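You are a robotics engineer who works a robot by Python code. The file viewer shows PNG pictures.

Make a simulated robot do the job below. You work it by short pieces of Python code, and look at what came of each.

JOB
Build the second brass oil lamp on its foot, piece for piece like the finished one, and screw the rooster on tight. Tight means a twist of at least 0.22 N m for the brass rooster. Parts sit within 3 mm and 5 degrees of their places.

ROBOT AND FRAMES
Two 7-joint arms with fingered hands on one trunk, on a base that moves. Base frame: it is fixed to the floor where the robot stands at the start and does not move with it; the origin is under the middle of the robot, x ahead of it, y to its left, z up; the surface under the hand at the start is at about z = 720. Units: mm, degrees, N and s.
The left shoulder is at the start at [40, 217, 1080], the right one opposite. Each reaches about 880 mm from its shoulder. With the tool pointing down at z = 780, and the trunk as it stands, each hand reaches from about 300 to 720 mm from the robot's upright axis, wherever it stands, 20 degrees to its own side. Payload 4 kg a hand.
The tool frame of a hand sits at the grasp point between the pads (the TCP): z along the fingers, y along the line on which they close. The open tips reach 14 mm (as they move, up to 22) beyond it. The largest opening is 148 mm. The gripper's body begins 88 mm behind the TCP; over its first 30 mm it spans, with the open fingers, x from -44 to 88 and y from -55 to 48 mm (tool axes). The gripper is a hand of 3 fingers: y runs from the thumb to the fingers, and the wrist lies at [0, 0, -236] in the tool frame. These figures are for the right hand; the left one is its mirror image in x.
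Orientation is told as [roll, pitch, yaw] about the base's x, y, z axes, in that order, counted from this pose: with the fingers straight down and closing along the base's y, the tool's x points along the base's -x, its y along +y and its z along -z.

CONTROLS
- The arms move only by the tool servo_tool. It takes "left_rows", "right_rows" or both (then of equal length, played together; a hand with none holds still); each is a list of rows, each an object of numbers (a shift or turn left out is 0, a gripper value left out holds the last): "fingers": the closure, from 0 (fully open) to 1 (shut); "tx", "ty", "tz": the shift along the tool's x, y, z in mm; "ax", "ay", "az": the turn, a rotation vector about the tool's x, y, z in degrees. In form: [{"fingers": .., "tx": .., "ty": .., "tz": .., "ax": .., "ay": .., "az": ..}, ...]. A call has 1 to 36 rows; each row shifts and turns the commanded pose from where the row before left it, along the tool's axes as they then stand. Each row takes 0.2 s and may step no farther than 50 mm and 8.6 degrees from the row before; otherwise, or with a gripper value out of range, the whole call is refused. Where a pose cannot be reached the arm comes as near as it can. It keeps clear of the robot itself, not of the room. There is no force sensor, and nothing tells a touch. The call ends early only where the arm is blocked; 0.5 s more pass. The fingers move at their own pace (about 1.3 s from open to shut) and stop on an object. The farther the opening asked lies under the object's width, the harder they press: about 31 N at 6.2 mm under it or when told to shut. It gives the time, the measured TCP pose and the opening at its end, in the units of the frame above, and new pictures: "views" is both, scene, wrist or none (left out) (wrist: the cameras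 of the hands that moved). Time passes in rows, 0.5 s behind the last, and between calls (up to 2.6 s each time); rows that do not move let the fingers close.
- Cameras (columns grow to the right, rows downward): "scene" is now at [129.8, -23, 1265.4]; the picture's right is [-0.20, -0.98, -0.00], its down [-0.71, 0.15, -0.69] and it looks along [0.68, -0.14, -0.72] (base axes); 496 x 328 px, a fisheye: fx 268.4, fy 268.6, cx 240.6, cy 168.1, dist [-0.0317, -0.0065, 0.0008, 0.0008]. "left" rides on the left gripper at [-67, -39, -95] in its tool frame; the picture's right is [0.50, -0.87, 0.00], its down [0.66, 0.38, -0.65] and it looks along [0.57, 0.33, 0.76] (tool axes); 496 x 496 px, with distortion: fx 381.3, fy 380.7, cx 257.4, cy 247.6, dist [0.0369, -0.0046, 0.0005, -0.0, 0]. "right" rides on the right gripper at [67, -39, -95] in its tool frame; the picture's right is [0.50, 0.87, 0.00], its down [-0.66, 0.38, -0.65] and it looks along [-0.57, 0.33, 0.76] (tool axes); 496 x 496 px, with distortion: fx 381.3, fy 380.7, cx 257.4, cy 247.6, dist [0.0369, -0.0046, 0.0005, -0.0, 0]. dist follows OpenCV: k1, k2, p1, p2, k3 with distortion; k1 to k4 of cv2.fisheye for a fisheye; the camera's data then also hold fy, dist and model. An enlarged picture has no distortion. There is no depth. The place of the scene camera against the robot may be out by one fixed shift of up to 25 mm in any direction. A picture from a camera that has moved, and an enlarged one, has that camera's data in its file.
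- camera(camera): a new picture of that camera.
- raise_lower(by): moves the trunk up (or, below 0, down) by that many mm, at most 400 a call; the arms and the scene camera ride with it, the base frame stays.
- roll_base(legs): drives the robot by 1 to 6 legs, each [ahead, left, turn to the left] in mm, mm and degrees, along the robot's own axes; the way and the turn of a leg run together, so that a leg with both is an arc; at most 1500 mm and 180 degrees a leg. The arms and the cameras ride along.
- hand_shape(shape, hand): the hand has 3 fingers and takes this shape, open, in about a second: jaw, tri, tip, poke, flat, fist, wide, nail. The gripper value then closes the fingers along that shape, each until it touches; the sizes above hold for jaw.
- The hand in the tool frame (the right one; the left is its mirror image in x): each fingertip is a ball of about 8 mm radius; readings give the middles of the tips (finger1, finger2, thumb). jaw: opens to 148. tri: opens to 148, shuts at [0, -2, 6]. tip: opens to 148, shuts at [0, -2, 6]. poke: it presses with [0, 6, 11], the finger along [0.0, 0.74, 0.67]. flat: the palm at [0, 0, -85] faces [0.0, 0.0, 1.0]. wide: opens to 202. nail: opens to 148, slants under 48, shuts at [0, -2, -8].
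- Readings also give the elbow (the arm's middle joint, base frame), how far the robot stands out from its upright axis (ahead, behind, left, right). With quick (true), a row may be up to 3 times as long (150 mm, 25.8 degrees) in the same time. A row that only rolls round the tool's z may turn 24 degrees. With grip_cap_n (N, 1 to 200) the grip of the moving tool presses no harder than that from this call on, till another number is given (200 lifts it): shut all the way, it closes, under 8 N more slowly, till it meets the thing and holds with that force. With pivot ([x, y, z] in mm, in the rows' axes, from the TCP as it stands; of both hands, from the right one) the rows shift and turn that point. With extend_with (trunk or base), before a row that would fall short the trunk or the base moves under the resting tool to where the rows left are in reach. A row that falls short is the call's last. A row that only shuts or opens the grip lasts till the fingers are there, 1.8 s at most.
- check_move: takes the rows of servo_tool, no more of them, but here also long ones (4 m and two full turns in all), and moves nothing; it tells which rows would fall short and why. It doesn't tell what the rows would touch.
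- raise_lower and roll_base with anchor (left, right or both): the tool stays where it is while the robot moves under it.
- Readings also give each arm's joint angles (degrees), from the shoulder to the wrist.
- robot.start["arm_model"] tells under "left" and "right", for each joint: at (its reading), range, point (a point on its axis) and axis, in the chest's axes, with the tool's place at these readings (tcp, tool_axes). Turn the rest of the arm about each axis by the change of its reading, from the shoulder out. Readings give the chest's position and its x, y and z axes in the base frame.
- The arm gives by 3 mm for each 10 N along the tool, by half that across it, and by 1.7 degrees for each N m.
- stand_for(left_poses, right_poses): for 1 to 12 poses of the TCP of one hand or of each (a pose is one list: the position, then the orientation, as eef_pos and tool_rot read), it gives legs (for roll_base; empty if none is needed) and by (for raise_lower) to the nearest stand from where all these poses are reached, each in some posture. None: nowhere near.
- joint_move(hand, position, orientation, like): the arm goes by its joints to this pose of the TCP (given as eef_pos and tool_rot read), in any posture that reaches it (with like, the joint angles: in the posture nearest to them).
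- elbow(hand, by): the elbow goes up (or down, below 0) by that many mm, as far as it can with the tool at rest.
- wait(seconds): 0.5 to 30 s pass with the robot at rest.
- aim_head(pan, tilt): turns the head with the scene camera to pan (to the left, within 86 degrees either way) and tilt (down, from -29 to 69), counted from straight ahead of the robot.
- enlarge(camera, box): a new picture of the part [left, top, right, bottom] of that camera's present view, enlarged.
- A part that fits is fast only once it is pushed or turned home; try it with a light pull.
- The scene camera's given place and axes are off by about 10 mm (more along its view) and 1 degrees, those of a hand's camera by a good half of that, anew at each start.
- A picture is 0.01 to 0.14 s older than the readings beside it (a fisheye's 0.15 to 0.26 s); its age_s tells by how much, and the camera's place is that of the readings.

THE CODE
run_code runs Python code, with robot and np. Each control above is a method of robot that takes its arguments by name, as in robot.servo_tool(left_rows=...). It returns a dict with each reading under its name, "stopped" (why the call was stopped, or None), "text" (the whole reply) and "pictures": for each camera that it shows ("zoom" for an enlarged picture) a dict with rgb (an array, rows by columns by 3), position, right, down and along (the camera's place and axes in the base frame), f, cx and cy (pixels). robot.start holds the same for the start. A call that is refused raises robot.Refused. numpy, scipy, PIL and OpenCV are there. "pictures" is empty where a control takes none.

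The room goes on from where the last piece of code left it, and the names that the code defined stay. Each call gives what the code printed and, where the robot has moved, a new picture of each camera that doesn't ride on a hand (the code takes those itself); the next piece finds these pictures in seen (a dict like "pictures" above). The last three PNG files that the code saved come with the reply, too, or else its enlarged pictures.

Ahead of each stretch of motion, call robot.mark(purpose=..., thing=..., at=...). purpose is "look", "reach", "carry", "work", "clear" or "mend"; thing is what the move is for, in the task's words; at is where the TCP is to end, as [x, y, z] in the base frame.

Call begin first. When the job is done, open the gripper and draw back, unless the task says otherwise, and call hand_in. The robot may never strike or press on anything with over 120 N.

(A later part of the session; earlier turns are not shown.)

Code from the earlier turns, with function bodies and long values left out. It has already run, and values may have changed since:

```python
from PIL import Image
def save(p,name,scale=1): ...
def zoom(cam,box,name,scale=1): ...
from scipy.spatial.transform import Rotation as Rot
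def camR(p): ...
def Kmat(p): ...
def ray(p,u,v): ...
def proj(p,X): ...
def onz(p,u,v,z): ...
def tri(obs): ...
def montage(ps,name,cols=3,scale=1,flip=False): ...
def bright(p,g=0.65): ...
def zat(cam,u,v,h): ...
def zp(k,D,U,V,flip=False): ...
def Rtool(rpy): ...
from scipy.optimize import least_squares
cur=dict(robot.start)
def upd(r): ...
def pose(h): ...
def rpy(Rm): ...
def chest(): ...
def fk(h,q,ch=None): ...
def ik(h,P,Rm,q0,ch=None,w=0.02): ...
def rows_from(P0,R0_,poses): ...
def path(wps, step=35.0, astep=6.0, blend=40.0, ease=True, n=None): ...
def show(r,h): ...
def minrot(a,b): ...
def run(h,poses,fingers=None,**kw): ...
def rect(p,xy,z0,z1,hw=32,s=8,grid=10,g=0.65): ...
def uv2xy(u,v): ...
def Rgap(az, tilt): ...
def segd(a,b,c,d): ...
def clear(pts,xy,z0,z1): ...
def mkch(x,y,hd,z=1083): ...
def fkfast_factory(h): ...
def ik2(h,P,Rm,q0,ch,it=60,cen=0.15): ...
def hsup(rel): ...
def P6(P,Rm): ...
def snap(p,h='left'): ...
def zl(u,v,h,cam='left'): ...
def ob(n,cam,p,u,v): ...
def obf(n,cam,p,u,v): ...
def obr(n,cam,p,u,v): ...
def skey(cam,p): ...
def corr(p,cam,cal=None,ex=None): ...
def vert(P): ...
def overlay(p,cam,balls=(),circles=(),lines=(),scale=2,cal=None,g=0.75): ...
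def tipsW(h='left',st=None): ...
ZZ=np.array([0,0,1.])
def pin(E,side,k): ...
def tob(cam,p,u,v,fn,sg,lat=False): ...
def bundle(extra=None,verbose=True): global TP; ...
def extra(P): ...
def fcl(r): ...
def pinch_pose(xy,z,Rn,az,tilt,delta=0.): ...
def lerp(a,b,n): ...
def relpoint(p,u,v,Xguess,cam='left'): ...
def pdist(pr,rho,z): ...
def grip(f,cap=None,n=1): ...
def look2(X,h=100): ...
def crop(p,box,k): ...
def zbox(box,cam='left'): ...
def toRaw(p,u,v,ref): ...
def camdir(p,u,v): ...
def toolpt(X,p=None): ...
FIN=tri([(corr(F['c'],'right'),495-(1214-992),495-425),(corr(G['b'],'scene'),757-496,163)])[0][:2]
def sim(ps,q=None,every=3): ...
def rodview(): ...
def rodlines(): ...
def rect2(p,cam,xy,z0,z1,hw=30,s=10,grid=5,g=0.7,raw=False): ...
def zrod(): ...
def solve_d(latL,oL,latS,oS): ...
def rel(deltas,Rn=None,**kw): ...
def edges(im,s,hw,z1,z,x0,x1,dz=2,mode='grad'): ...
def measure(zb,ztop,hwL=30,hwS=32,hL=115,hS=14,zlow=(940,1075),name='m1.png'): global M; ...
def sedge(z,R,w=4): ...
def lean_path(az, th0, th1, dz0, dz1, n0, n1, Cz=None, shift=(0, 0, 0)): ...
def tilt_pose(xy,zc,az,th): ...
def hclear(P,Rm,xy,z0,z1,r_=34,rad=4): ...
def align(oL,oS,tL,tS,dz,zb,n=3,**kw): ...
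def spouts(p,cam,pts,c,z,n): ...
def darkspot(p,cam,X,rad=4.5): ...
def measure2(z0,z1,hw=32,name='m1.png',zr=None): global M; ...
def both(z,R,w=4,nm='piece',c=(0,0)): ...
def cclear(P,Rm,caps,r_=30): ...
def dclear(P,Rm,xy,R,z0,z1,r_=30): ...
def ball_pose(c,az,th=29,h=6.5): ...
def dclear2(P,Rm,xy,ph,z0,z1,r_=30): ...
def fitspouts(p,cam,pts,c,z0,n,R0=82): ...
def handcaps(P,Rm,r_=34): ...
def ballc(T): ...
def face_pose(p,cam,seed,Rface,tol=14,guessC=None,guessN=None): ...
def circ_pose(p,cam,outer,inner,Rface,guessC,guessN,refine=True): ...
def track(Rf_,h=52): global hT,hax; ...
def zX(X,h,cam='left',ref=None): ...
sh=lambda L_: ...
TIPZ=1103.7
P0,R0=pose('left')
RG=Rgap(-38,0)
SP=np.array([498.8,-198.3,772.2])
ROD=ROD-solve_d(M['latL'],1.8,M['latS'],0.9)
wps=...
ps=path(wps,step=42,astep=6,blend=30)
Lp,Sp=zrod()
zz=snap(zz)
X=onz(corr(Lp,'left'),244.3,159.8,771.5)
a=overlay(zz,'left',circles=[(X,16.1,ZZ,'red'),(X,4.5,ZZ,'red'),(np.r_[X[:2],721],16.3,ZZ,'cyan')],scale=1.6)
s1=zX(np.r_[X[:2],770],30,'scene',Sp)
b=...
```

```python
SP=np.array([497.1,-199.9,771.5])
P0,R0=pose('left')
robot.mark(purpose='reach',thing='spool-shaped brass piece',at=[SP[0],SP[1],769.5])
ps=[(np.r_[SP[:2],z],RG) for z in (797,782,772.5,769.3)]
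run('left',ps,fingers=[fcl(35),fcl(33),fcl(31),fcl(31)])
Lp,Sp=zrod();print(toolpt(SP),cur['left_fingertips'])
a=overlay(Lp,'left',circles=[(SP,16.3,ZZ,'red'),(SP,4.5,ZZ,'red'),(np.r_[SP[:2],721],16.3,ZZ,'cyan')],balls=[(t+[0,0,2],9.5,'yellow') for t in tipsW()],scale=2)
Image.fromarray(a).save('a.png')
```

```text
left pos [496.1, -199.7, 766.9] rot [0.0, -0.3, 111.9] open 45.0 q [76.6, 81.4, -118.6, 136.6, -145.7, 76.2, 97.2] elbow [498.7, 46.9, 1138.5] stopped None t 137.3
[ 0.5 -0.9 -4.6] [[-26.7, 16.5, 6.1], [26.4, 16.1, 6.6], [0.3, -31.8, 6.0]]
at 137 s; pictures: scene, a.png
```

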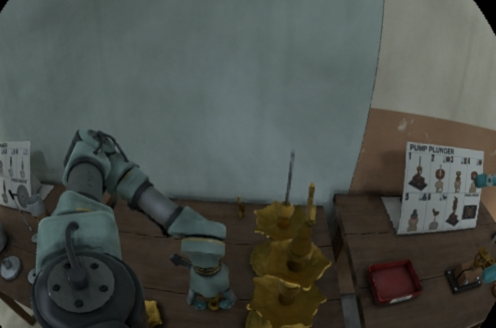

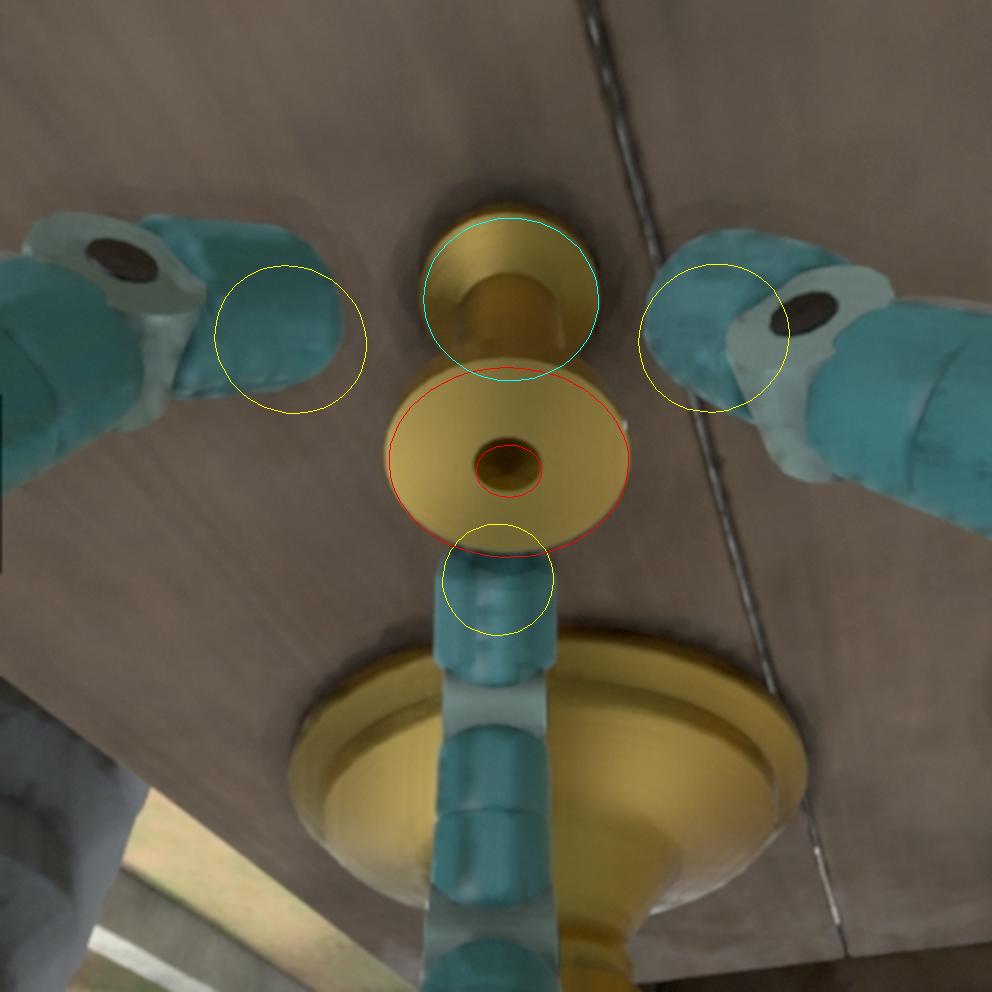

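```python
P0,R0=pose('left')
rel([[0.5,0,2.2]]*10,fingers=[fcl(26),fcl(22)]+[1.0]*8,grip_cap_n=22)
T=np.array(cur['left_fingertips']);print(T.tolist(),np.linalg.norm(T[:,:2],axis=1))
Lp,Sp=zrod()
a=overlay(Lp,'left',circles=[(SP,16.3,ZZ,'red'),(SP,4.5,ZZ,'red'),(np.r_[SP[:2],721],16.3,ZZ,'cyan')],scale=2)
Image.fromarray(a).save('a.png')
```

```text
left pos [497.9, -197.4, 768.8] rot [0.1, -0.3, 111.9] open 27.1 q [76.8, 81.7, -118.4, 136.7, -145.4, 76.4, 96.7] elbow [497.8, 43.7, 1137.1] stopped None t 139.8
[[-11.8, 6.6, 3.1], [12.7, 7.1, 2.4], [-0.2, -14.7, 1.5]] [13.5 14.5 14.7]
at 140 s; pictures: scene, a.png
```

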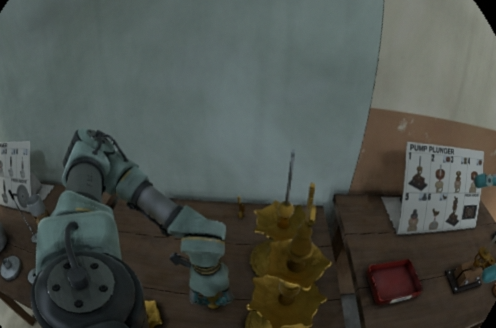

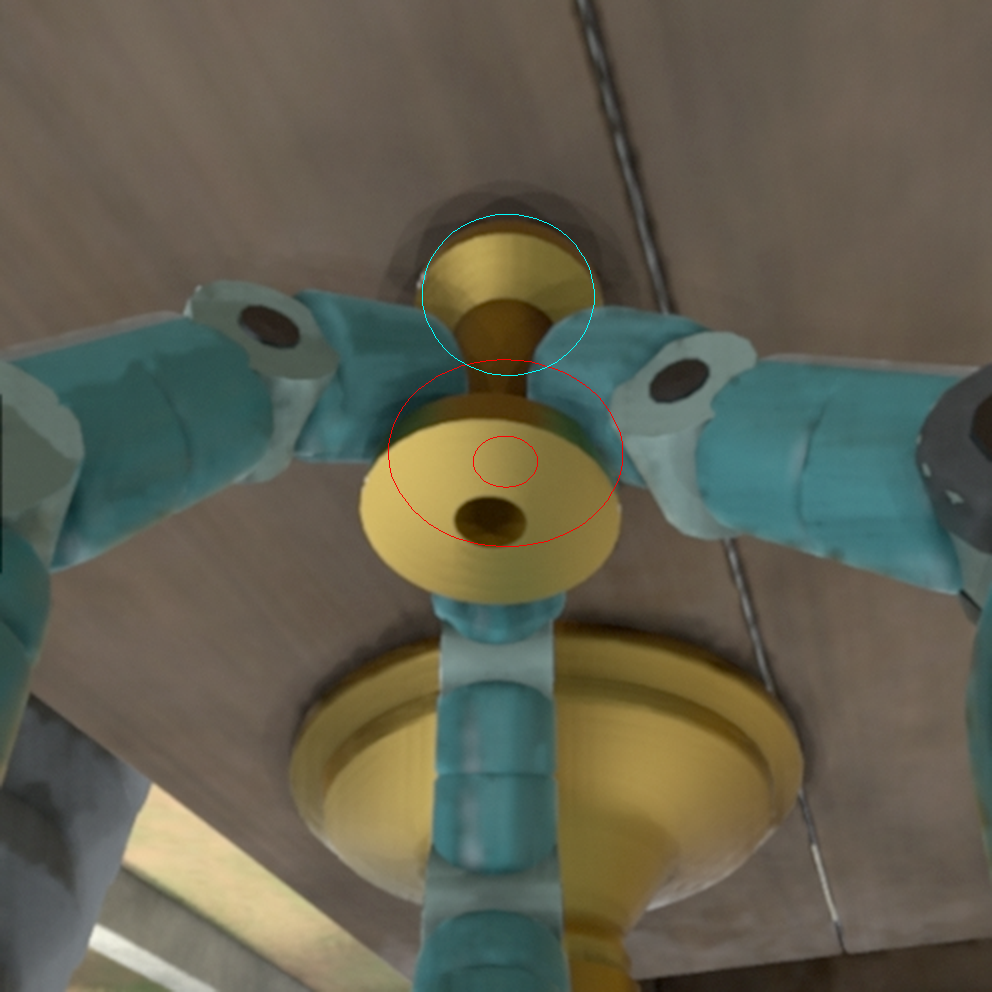

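```python
z1=snap(zl(247,205,110,'left'))
Image.fromarray(bright(z1,0.75)).resize((1488,1488),Image.LANCZOS).save('a.png')
```

```text
at 140 s; pictures: a.png
```

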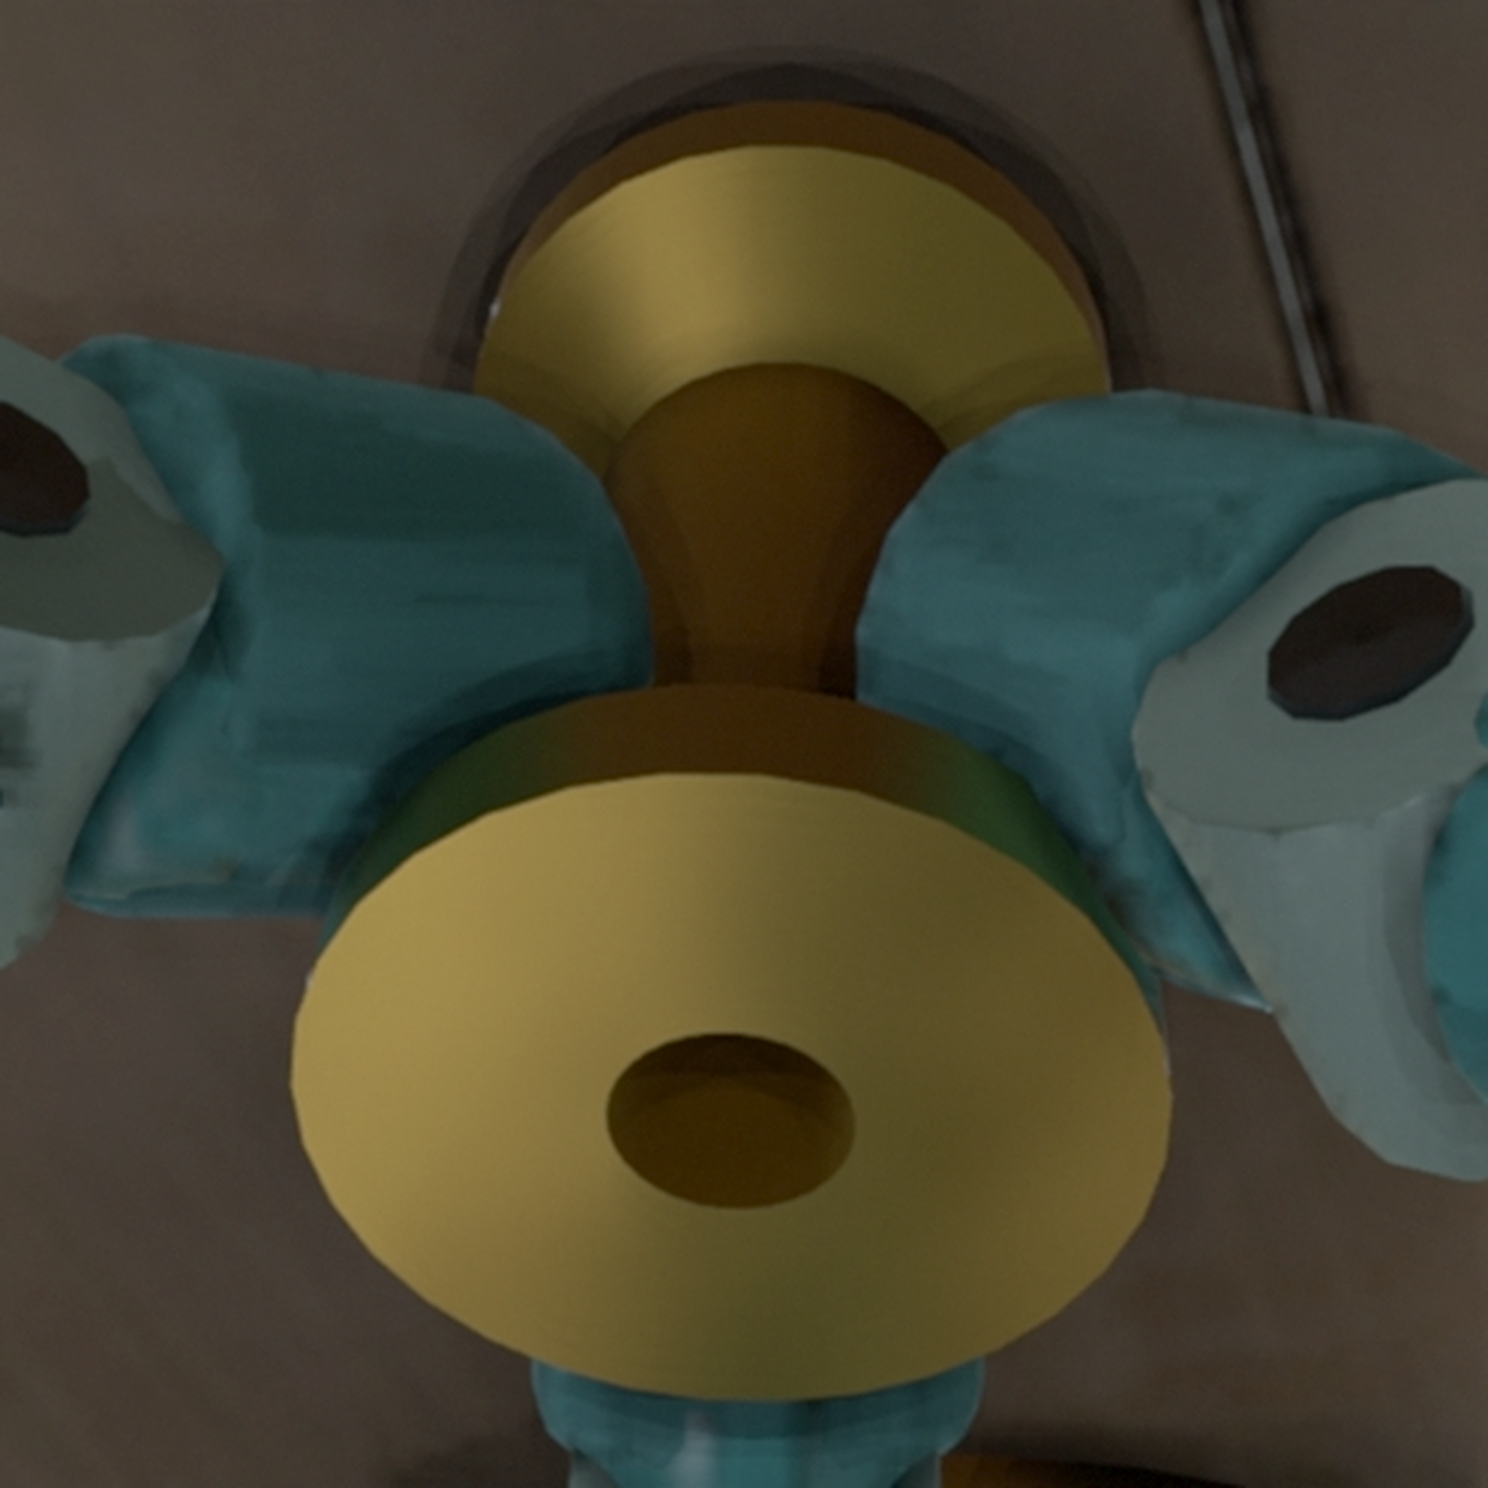

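```python
def fitrev(p,cam,groups,C0,N0,sc=1.,free=(),verbose=True):
    # groups: list of (pts, R, h); returns top centre, axis
    q=corr(p,cam);o=q['position']
    Ds=[np.array([ray(q,(u+.5)/sc-.5,(v+.5)/sc-.5)[1] for u,v in g[0]]) for g in groups]
    N0=np.array(N0,float)
    def un(x):
        nn=N0+np.cross(np.r_[x[3:5],0],N0);return nn/np.linalg.norm(nn)
    def f(x):
        nn=un(x);out=[]
        for i,(D,g) in enumerate(zip(Ds,groups)):
            h=g[2]+(x[5+list(free).index(i)] if i in free else 0)
            c=x[:3]+nn*h;X=o+D*(((c-o)@nn)/(D@nn))[:,None];out.append(np.linalg.norm(X-c,axis=1)-g[1])
        return np.concatenate(out+[x[5:]*0.05])
    s=least_squares(f,np.r_[C0,0,0,np.zeros(len(free))],loss='soft_l1',f_scale=0.15)
    nn=un(s.x)
    if verbose: print('C',s.x[:3],'axis tilt xy deg',np.degrees(nn[:2]).round(2),'dh',s.x[5:],'res',np.abs(s.fun).mean().round(3),'tool',toolpt(s.x[:3],p))
    return s.x[:3],nn
g=[([(291,1080),(305,990),(370,895),(500,815),(700,772),(860,793),(1010,862),(1120,965),(1172,1100),(1143,1220),(1055,1318),(910,1383),(760,1400),(560,1365),(430,1298),(335,1195)],16.3,0),
([(607,1115),(640,1060),(725,1033),(815,1060),(855,1125),(820,1185),(735,1208),(645,1178)],4.6,0),
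([(440,768),(560,708),(715,683),(860,701),(1000,765)],16.3,-5),
([(480,360),(520,265),(640,178),(780,145),(920,172),(1040,255),(1100,360)],16.3,-45.5),
([(520,240),(640,137),(790,100),(930,128),(1050,215)],16.3,-50.5)]
Cs,Ns=fitrev(z1,'left',g,SP+[0,0,10],ZZ,sc=3,free=(2,3))
Cs,Ns=fitrev(z1,'left',g[:2],SP+[0,0,10],ZZ,sc=3)
Cs,Ns=fitrev(z1,'left',g,SP+[0,0,10],ZZ,sc=3,free=(2,3))
print('bottom',Cs-Ns*50.5)
```

```text
C [ 495.5 -198.9  785.1] axis tilt xy deg [-3.  -3.7] dh [ 0.  -0.3] res 0.096 tool [  0.4   2.8 -16.3]
C [ 495.9 -197.8  782.4] axis tilt xy deg [13.  55.6] dh [] res 0.768 tool [ -0.5   2.  -13.6]
C [ 495.5 -198.9  785.1] axis tilt xy deg [-3.  -3.7] dh [ 0.  -0.3] res 0.096 tool [  0.4   2.8 -16.3]
bottom [ 498.2 -195.6  734.7]
at 140 s; pictures: none, as the robot has not moved
```

```python
def over(C,N,h,zb,Pref=None):
    # hand pose that puts the held piece (top centre C, axis N, height h) upright on the rod with its bottom at zb
    P0,R0=Pref or pose('left');Q=minrot(N,ZZ)
    return np.r_[ROD,zb+h]+Q@(P0-C),Q@R0
P0,R0=pose('left')
Pe,Re=over(Cs,Ns,50.5,TIPZ+9);print(Pe,rpy(Re))
wps=[(P0,R0),(P0+[12,0,55],R0),(np.array([600,-200,950.]),R0),(np.array([655,-262,1150.]),Re),(Pe+[-6,8,22],Re),(Pe,Re)]
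ps=path(wps,step=40,astep=6,blend=28);print(len(ps));sim(ps,every=1)
print([round(hclear(P,Rm,ROD,951,TIPZ,r_=16)) for P,Rm in ps]);print([dclear2(P,Rm,ROD,32,876,898,16)[0] for P,Rm in ps]);print([dclear2(P,Rm,FIN,20,876,898,16)[0] for P,Rm in ps])
print(robot.check_move(left_rows=rows_from(P0,R0,ps))['text'][:600])
```

```text
[ 702.  -322.6 1146.8] [  4.3   2.  112. ]
16
0 [ 501. -197.  781.] [  78.   83. -116.  137. -143.   79.   94.] e0 elb [ 494.   52. 1141.] rod 235 fin 174
1 [ 507. -197.  807.] [  81.   85. -113.  139. -140.   84.   89.] e0 elb [ 486.   59. 1148.] rod 230 fin 174
2 [ 522. -198.  840.] [  85.   87. -108.  138. -134.   90.   82.] e0 elb [ 480.   65. 1155.] rod 217 fin 176
3 [ 543. -198.  870.] [  89.   87. -104.  136. -130.   96.   75.] e0 elb [ 479.   67. 1161.] rod 200 fin 181
4 [ 564. -199.  900.] [  92.   87. -100.  132. -127.  102.   69.] e0 elb [ 481.   65. 1166.] rod 186 fin 188
5 [ 586. -200.  930.] [  95.   86.  -97.  128. -125.  108.   62.] e0 elb [ 486.   60. 1171.] rod 178 fin 197
6 [ 602. -204.  962.] [  99.   84.  -94.  124. -124.  115.   57.] e0 elb [ 495.   52. 1178.] rod 179 fin 202
7 [ 613. -214.  996.] [ 103.   81.  -92.  121. -124.  121.   53.] e0 elb [ 506.   41. 1187.] rod 189 fin 200
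8 [ 622. -225. 1030.] [ 107.   78.  -91.  116. -124.  128.   49.] e0 elb [ 517.   28. 1199.] rod 205 fin 198
9 [ 631. -235. 1064.] [ 111.   75.  -91.  112. -124.  133.   45.] e0 elb [ 527.   13. 1214.] rod 226 fin 197
10 [ 641. -246. 1098.] [ 116.   71.  -92.  106. -124.  138.   40.] e0 elb [ 535.   -2. 1233.] rod 251 fin 197
11 [ 650. -257. 1132.] [ 122.   67.  -95.  100. -125.  142.   36.] e0 elb [ 541.  -19. 1255.] rod 276 fin 198
12 [ 666. -276. 1154.] [ 124.   62.  -97.   93. -124.  143.   33.] e0 elb [ 549.  -42. 1276.] rod 287 fin 201
13 [ 687. -303. 1162.] [ 124.   57.  -99.   85. -123.  141.   32.] e0 elb [ 559.  -73. 1290.] rod 283 fin 210
14 [ 699. -318. 1158.] [ 122.   54.  -99.   82. -121.  138.   33.] e0 elb [ 565.  -89. 1292.] rod 274 fin 217
15 [ 702. -323. 1147.] [ 121.   54.  -99.   82. -120.  136.   35.] e0 elb [ 567.  -91. 1287.] rod 264 fin 219
[189, 181, 163, 146, 129, 114, 100, 86, 76, 68, 62, 62, 53, 43, 37, 27]
[106, 100, 94, 88, 77, 70, 74, 93, 121, 152, 185, 218, 240, 252, 250, 238]
[47, 38, 33, 38, 62, 89, 114, 136, 161, 185, 213, 243, 265, 275, 274, 265]
every row is in reach
left fingertips at the last pose, as now bent (base frame): [[691.0, -313.0, 1146.0], [700.0, -337.0, 1147.0], [714.0, -317.0, 1145.0]]
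at 140 s; pictures: scene
```

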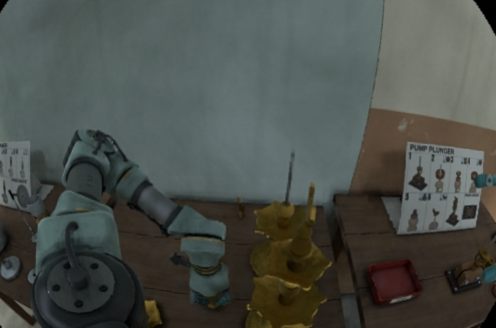

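```python
robot.mark(purpose='carry',thing='spool-shaped brass piece',at=[Pe[0],Pe[1],1024])
run('left',ps)
measure2(1085,1175,hw=32,zr=[1094])
```

```text
left pos [699.0, -322.8, 1146.7] rot [4.2, 1.9, 112.0] open 26.5 q [121.4, 54.8, -99.0, 83.7, -120.3, 135.9, 35.3] elbow [563.4, -88.0, 1284.1] stopped None t 143.5
rod z1094 R -4.25 3.15 mid -0.55 | S -4.05 3.65 mid -0.20
at 144 s; pictures: scene, m1.png
```

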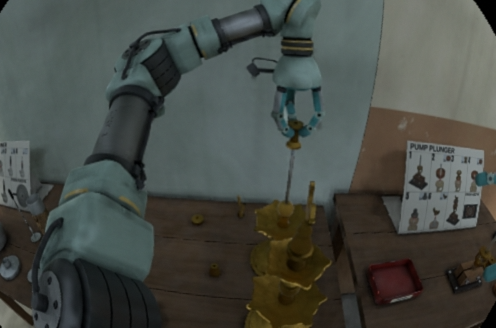

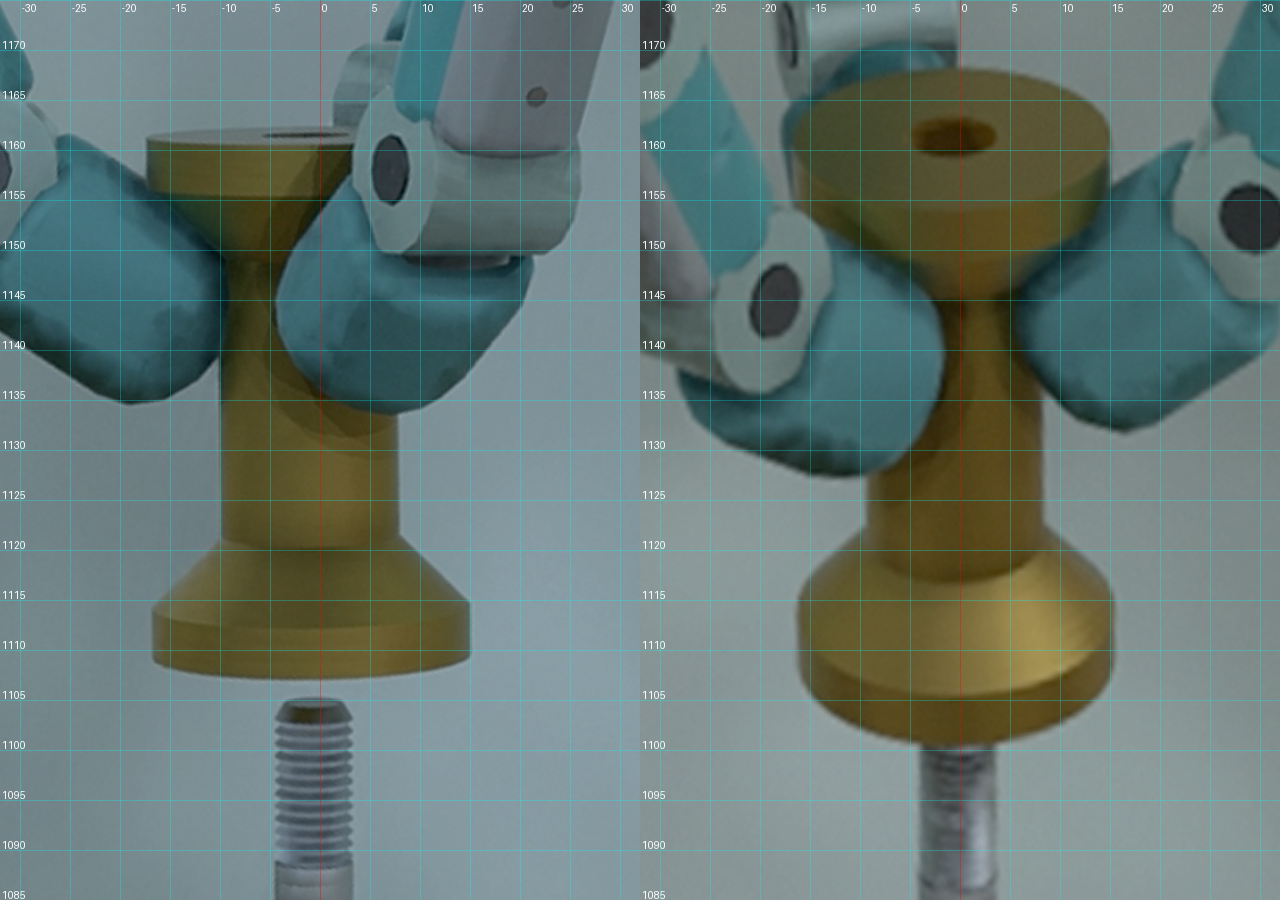

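```python
d=solve_d(M['latL'],-0.35,M['latS'],-0.15);print(d)
rel([np.r_[d,-z] for z in (2,5,9,14,20,27)])
measure2(1060,1150,hw=32,zr=[1066])
```

```text
[ 0.3 -0.1]
left pos [701.2, -324.2, 1122.4] rot [4.1, 2.0, 112.0] open 26.5 q [117.7, 56.3, -97.3, 86.1, -119.9, 132.4, 38.4] elbow [570.1, -83.3, 1266.8] stopped None t 145.1
rod z1066 R -4.45 3.35 mid -0.55 | S -4.05 3.65 mid -0.20
at 145 s; pictures: scene, m1.png
```

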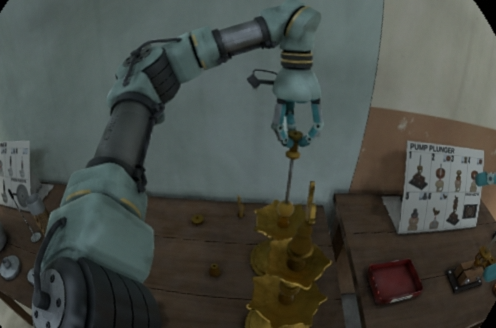

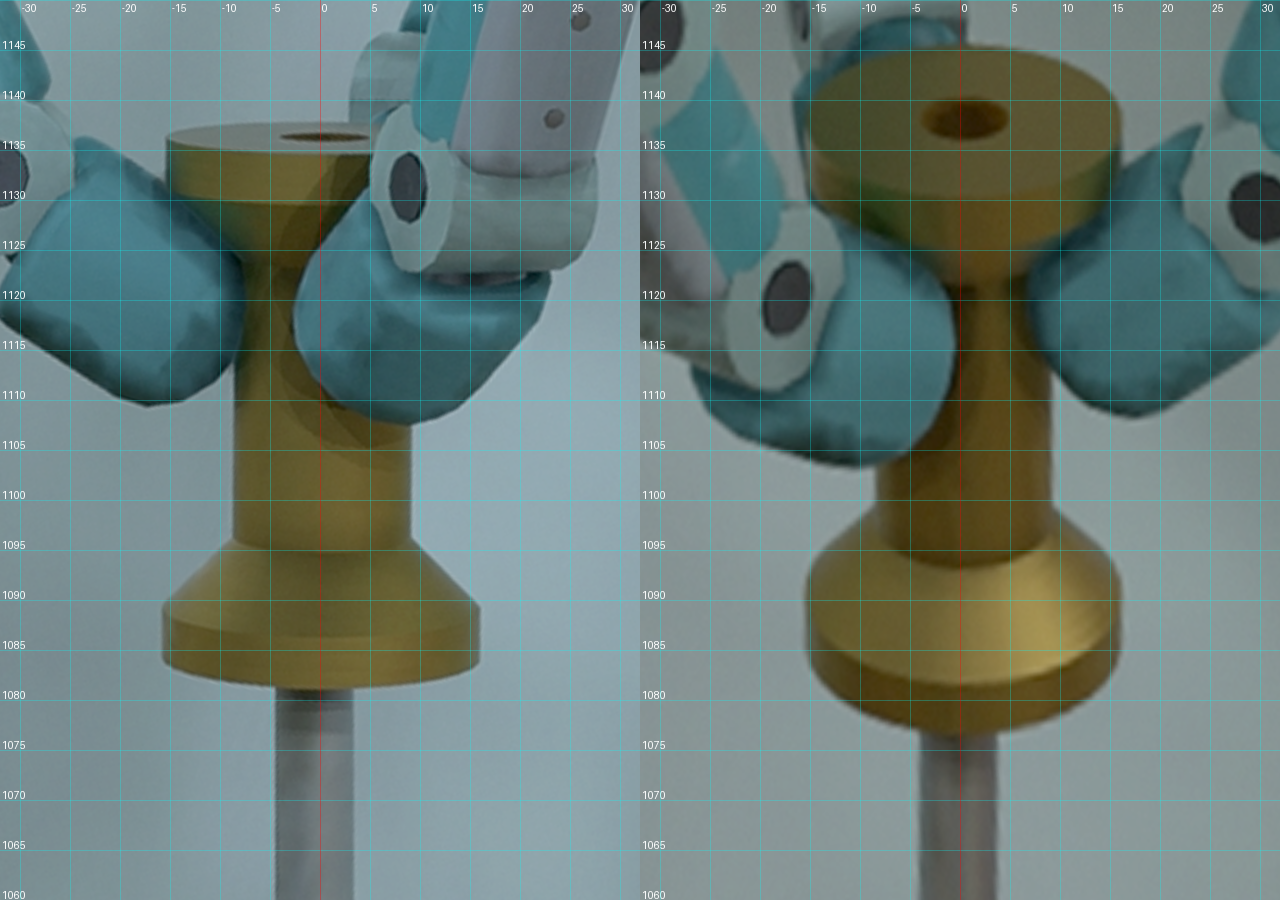

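```python
d=solve_d(M['latL'],0.6,M['latS'],0.5);print(d)
P0,R0=pose('left');D=P0[2]-1027
rel([np.r_[d,-D*f] for f in (0.08,0.22,0.40,0.58,0.75,0.88,0.96,1.0)])
measure2(940,1130,hw=60,zr=[975])
```

```text
[-0.4  0.5]
left pos [702.4, -322.2, 1027.5] rot [4.2, 1.9, 112.0] open 25.8 q [103.9, 60.6, -93.0, 93.7, -118.9, 119.2, 48.4] elbow [573.0, -68.0, 1216.3] stopped None t 147.2
rod z975 R -3.95 3.85 mid -0.05 | S -4.45 3.35 mid -0.55
at 147 s; pictures: scene, m1.png
```

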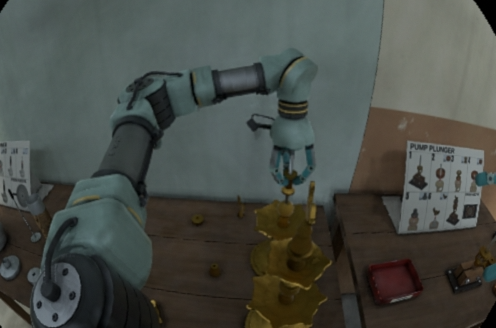

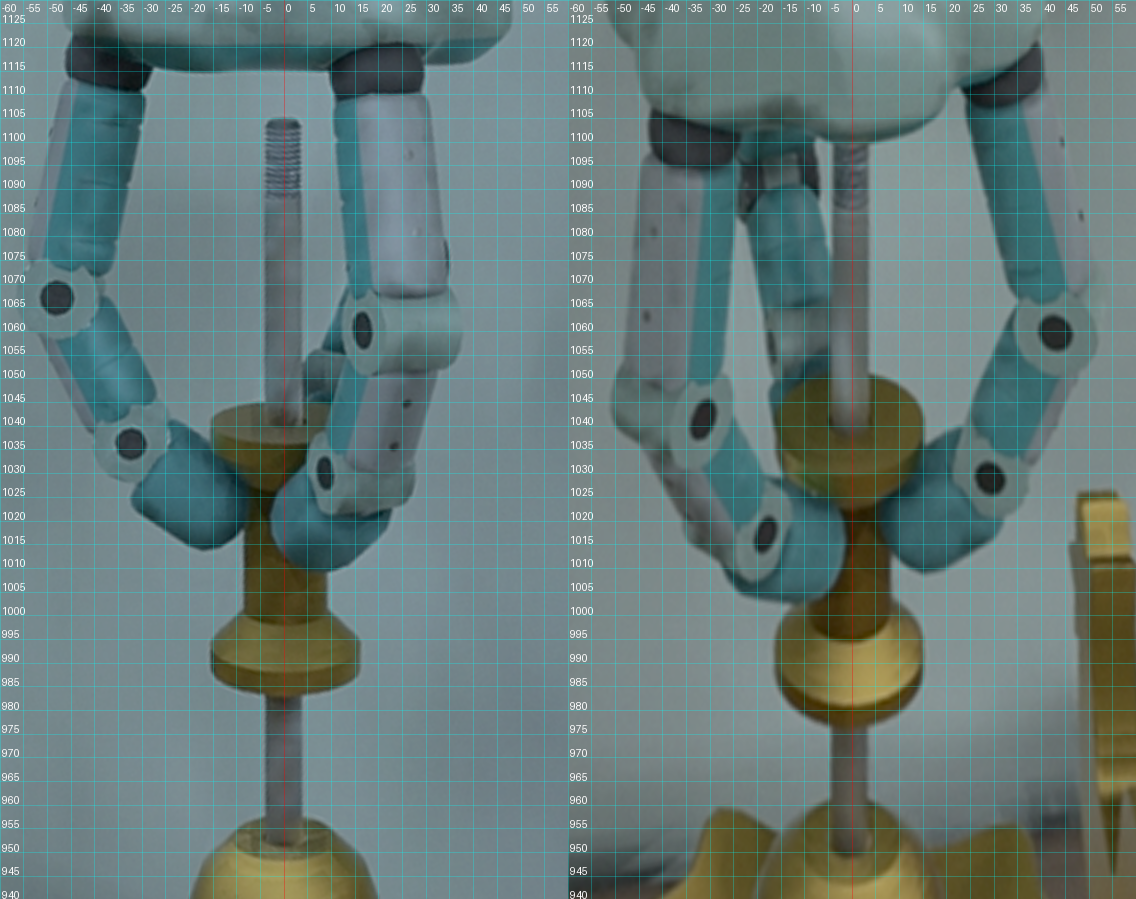

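```python
P0,R0=pose('left')
robot.mark(purpose='carry',thing='spool-shaped brass piece',at=(P0+[0,0,-6]).tolist())
rel([[0,0,-z] for z in (3,5.5,6,6,6,6,6,6)],fingers=[1,fcl(13),fcl(16),fcl(19),fcl(22),fcl(25),fcl(29),fcl(34)])
measure2(930,1060,hw=45,zr=[1012])
c0,A0=chest()
D5=np.array([384.6,-36.4,757.2])
for az in (-112,-76,-40,-4,32):
    for z in (750,800,850):
        q,e,pts,mg=ik2('left',np.r_[D5[:2],z],Rgap(az,0),np.array([60.,110,-128,139,-160,51,93]),(c0,A0),it=150)
        print(az,z,q.round(0),'e%.1f'%e,'margin %.0f'%mg,'elb',pts[3].round(0))
```

```text
left pos [700.9, -322.3, 1021.4] rot [4.2, 2.1, 112.0] open 51.8 q [103.1, 60.8, -92.7, 94.2, -118.9, 118.3, 49.1] elbow [573.8, -64.7, 1212.5] stopped None t 149.8
rod z1012 R -4.25 3.65 mid -0.30 | S -4.65 3.45 mid -0.60
-112 750 [  56.  109. -126.  140. -161.   50.   21.] e0.0 margin 3 elb [ 358.  132. 1207.]
-112 800 [  54.  118. -116.  144. -150.   54.    9.] e13.6 margin 0 elb [ 316.  138. 1244.]
-112 850 [  46.  126. -102.  144. -139.   52.    3.] e56.7 margin 0 elb [ 293.  126. 1297.]
-76 750 [  57.  109. -127.  140. -161.   50.   57.] e0.0 margin 3 elb [ 358.  133. 1206.]
-76 800 [  54.  118. -116.  144. -150.   54.   45.] e13.7 margin 0 elb [ 316.  138. 1243.]
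-76 850 [  46.  126. -102.  144. -139.   52.   39.] e56.8 margin 0 elb [ 293.  126. 1297.]
-40 750 [  60.  110. -129.  140. -160.   51.   91.] e0.0 margin 4 elb [ 350.  135. 1203.]
-40 800 [  56.  119. -117.  144. -150.   55.   79.] e13.6 margin 0 elb [ 312.  139. 1241.]
-40 850 [  47.  126. -103.  144. -138.   53.   74.] e56.6 margin 0 elb [ 290.  127. 1294.]
-4 750 [  73.  115. -136.  140. -156.   57.  116.] e0.0 margin 4 elb [ 316.  145. 1187.]
-4 800 [  63.  121. -120.  144. -148.   59.  110.] e13.4 margin 0 elb [ 293.  145. 1228.]
-4 850 [  53.  127. -105.  144. -137.   58.  105.] e55.6 margin 0 elb [ 274.  134. 1280.]
32 750 [  93.  126. -142.  140. -153.   73.  129.] e0.0 margin 4 elb [ 240.  152. 1133.]
32 800 [  79.  126. -126.  144. -146.   71.  132.] e12.7 margin 0 elb [ 247.  153. 1188.]
32 850 [  68.  130. -110.  144. -136.   70.  130.] e52.6 margin 0 elb [ 235.  146. 1239.]
at 150 s; pictures: scene, m1.png
```

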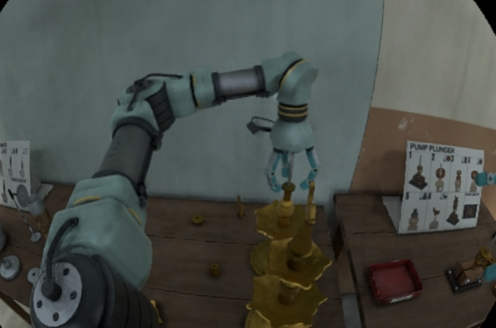

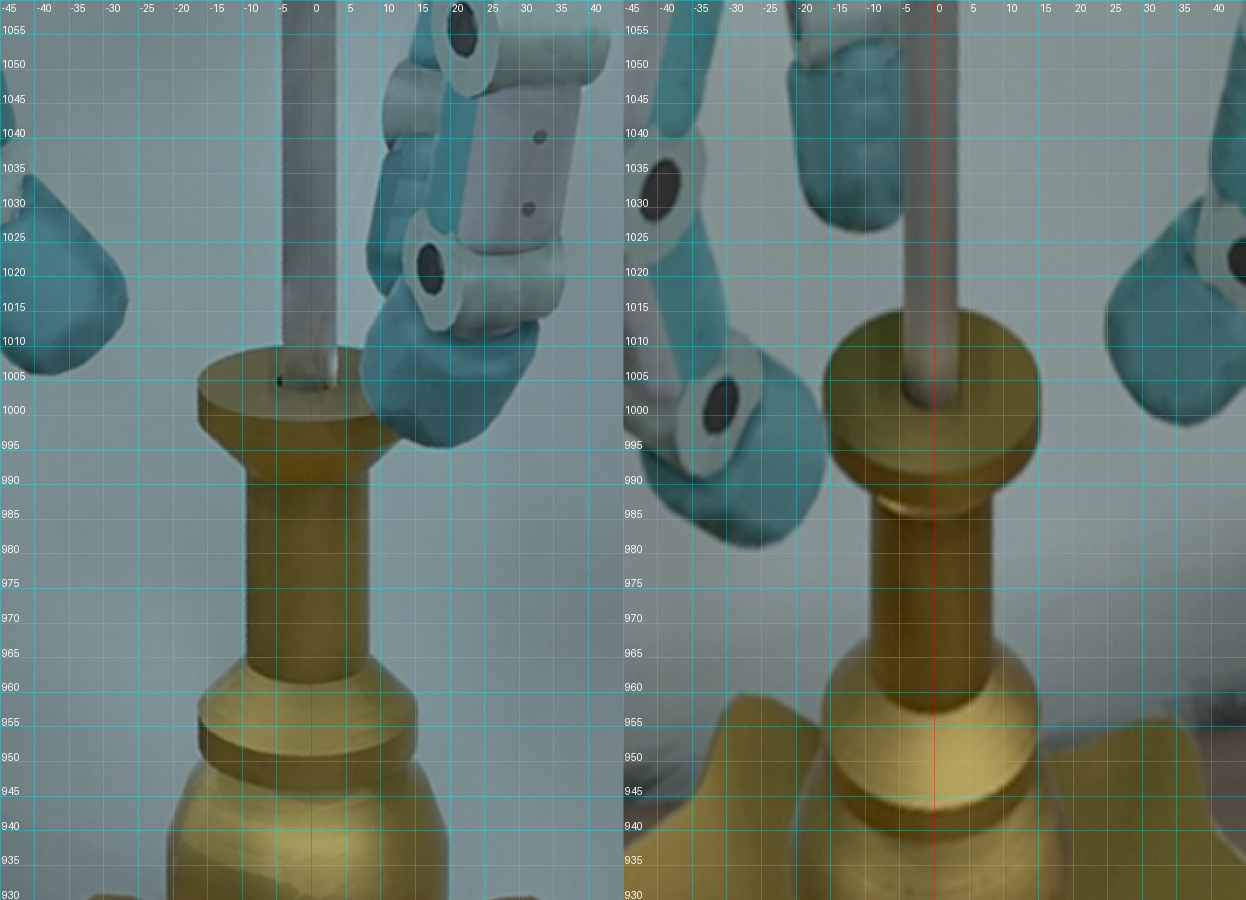

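```python
P0,R0=pose('left')
def Rlean(az,laz,t):
    # top-down with gap az, fingers leaning toward azimuth laz by t
    ax=np.array([np.sin(np.radians(laz)),-np.cos(np.radians(laz)),0]);return Rot.from_rotvec(ax*np.radians(t)).as_matrix()@Rgap(az,0)
g_=np.array([np.cos(np.radians(142)),np.sin(np.radians(142)),0])
R5=Rgap(-40.5,0)
wps=[(P0,R0),(P0+g_*35+[0,0,14],R0),(P0+g_*95+[0,0,10],R5),(np.array([560,-130,900.]),R5),(np.array([460,-45,815.]),Rlean(-40.5,231,3)),(np.array([392,-33,783.]),Rlean(-40.5,231,2)),(np.r_[D5[:2],778],Rlean(-40.5,231,1))]
ps=path(wps,step=40,astep=6,blend=25);print(len(ps));sim(ps,every=1)
print([round(hclear(P,Rm,ROD,1000,TIPZ,r_=34)) for P,Rm in ps]);print([dclear2(P,Rm,ROD,32,876,898,34)[0] for P,Rm in ps])
print(robot.check_move(left_rows=rows_from(P0,R0,ps))['text'][:900])
ps2=ps+[(np.r_[D5[:2],z],R5) for z in (762,748)]
print(robot.check_move(left_rows=rows_from(P0,R0,ps2))['text'][:900])
```

```text
16
0 [ 691. -315. 1026.] [ 104.   62.  -93.   96. -118.  119.   50.] e0 elb [ 572.  -59. 1215.] rod 159 fin 210
1 [ 671. -299. 1033.] [ 106.   65.  -93.  102. -118.  121.   51.] e0 elb [ 562.  -39. 1216.] rod 169 fin 196
2 [ 642. -276. 1032.] [ 109.   70.  -94.  111. -120.  123.   53.] e0 elb [ 547.  -15. 1215.] rod 181 fin 181
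3 [ 620. -251. 1019.] [ 109.   74.  -95.  118. -122.  123.   54.] e0 elb [ 532.    9. 1206.] rod 185 fin 178
4 [ 607. -226.  994.] [ 107.   80.  -96.  123. -123.  120.   55.] e0 elb [ 512.   34. 1191.] rod 185 fin 188
5 [ 594. -200.  969.] [ 104.   85.  -97.  126. -124.  116.   55.] e0 elb [ 489.   58. 1178.] rod 191 fin 202
6 [ 582. -174.  943.] [ 101.   90.  -98.  129. -125.  112.   54.] e0 elb [ 464.   79. 1168.] rod 205 fin 218
7 [ 569. -148.  918.] [  98.   96. -100.  131. -127.  108.   53.] e0 elb [ 437.   98. 1161.] rod 224 fin 237
8 [ 552. -124.  894.] [  95.  101. -102.  132. -128.  102.   52.] e0 elb [ 408.  114. 1158.] rod 249 fin 255
9 [ 529. -103.  873.] [  92.  106. -105.  134. -128.   97.   52.] e0 elb [ 377.  128. 1157.] rod 280 fin 271
10 [504. -83. 853.] [  89.  111. -108.  136. -129.   91.   51.] e0 elb [ 346.  138. 1159.] rod 312 fin 290
11 [480. -62. 832.] [  87.  116. -112.  136. -130.   84.   50.] e0 elb [ 316.  146. 1163.] rod 344 fin 292
12 [453. -45. 812.] [  85.  120. -117.  137. -132.   78.   50.] e0 elb [ 290.  150. 1168.] rod 374 fin 292
13 [419. -38. 796.] [  83.  123. -123.  139. -137.   73.   53.] e0 elb [ 267.  152. 1171.] rod 402 fin 292
14 [396. -35. 784.] [  83.  125. -128.  141. -142.   70.   56.] e0 elb [ 253.  153. 1173.] rod 420 fin 292
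15 [385. -36. 778.] [  83.  125. -132.  142. -147.   69.   60.] e0 elb [ 251.  153. 1172.] rod 427 fin 292
[13, 11, 30, 54, 80, 108, 136, 165, 194, 227, 261, 296, 328, 356, 374, 381]
[116, 120, 119, 108, 89, 80, 85, 98, 121, 149, 180, 212, 240, 266, 285, 293]
every row is in reach
left fingertips at the last pose, as now bent (base frame): [[359.0, -14.0, 770.0], [379.0, -70.0, 770.0], [417.0, -25.0, 770.0]]
every row is in reach
left fingertips at the last pose, as now bent (base frame): [[359.0, -14.0, 740.0], [379.0, -70.0, 740.0], [417.0, -25.0, 740.0]]
at 150 s; pictures: scene
```

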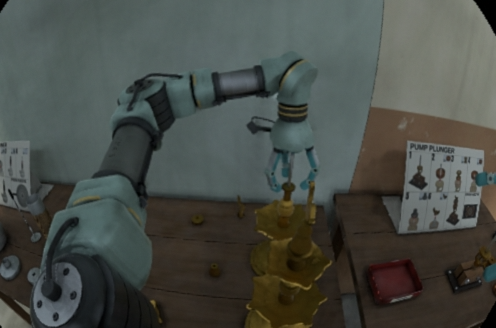

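```python
wps=[(P0,R0),(P0+g_*35+[0,0,16],R0),(P0+g_*95+[0,0,10],R5),(np.array([560,-130,900.]),R5),(np.array([460,-45,818.]),Rlean(-40.5,231,3)),(np.array([396,-33,787.]),Rlean(-40.5,231,2)),(np.r_[D5[:2],781],Rlean(-40.5,231,1))]
ps=path(wps,step=40,astep=6,blend=25)
robot.mark(purpose='reach',thing='small five-spout dish',at=[D5[0],D5[1],748])
run('left',ps,fingers=[fcl(34)]*5+[fcl(30)]*(len(ps)-5))
Lp,Sp=zrod()
a=overlay(Lp,'left',circles=[(D5,14,ZZ,'red'),(D5,4.5,ZZ,'red'),(np.r_[D5[:2],740],59,ZZ,'cyan')],scale=2)
Image.fromarray(a).save('a.png')
```

```text
left pos [383.9, -38.5, 778.7] rot [0.9, 0.9, 109.5] open 43.0 q [89.7, 128.3, -134.3, 141.9, -147.5, 75.0, 53.4] elbow [226.9, 152.8, 1148.3] stopped None t 153.6
at 154 s; pictures: scene, a.png
```

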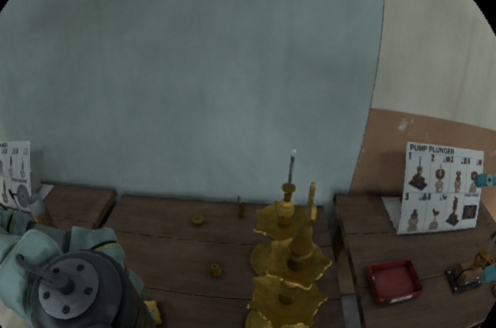

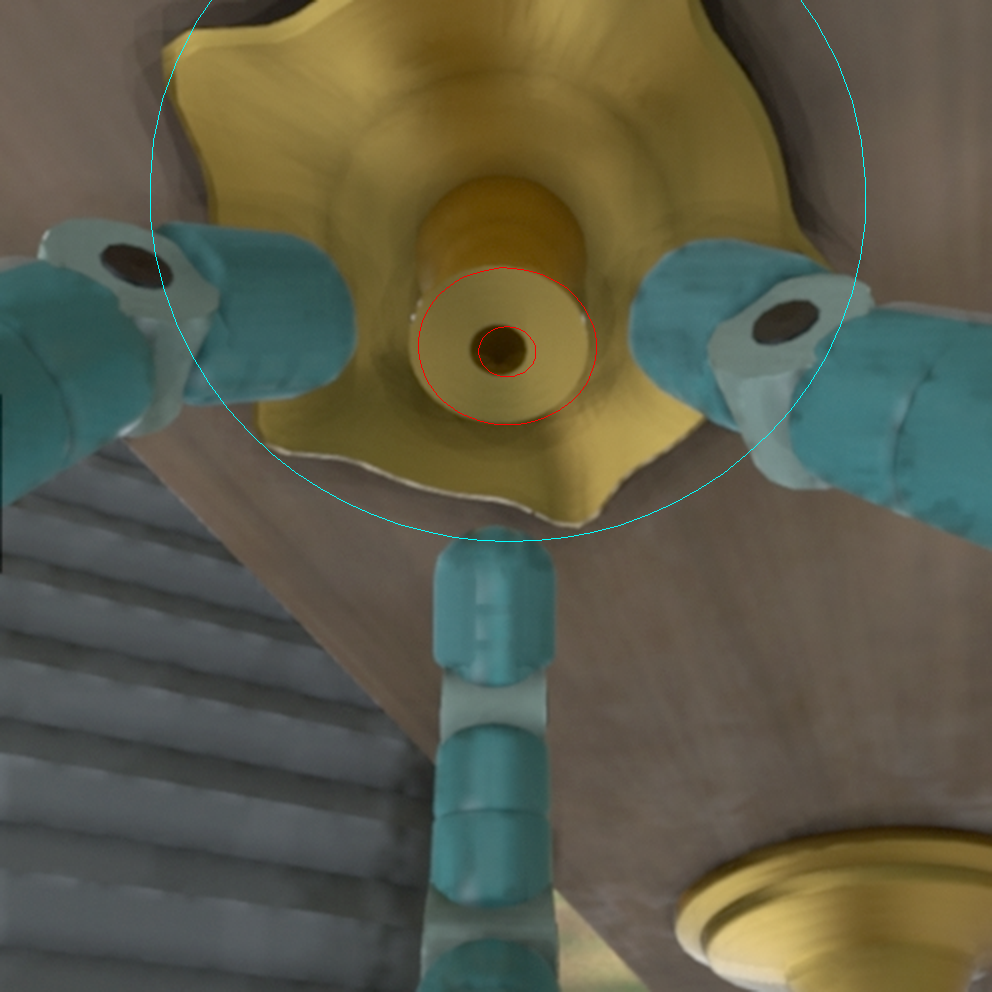

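```python
D5=onz(corr(Lp,'left'),249.3,174.3,757.2);print(D5,toolpt(D5))
ps=[(np.r_[D5[:2],z],R5) for z in (773,761,753,749.5)]
robot.mark(purpose='reach',thing='small five-spout dish',at=[D5[0],D5[1],749.5])
run('left',ps,fingers=[fcl(30),fcl(29),fcl(28),fcl(26)])
Lp,Sp=zrod();print(toolpt(D5),cur['left_fingertips'])
a=overlay(Lp,'left',circles=[(D5,14,ZZ,'red'),(D5,4.5,ZZ,'red'),(np.r_[D5[:2],740],57,ZZ,'cyan')],scale=2)
Image.fromarray(a).save('a.png')
```

```text
[383.5 -35.6 757.2] [-3.2 -0.9 21.4]
left pos [384.2, -33.2, 748.7] rot [-0.1, -0.3, 109.5] open 33.9 q [93.7, 127.0, -142.3, 138.7, -152.9, 73.0, 56.1] elbow [234.2, 148.5, 1133.7] stopped None t 155.0
[ 2.   1.5 -8.5] [[-17.3, 9.8, 4.4], [19.1, 11.1, 4.7], [-0.1, -21.8, 5.1]]
at 155 s; pictures: scene, a.png
```

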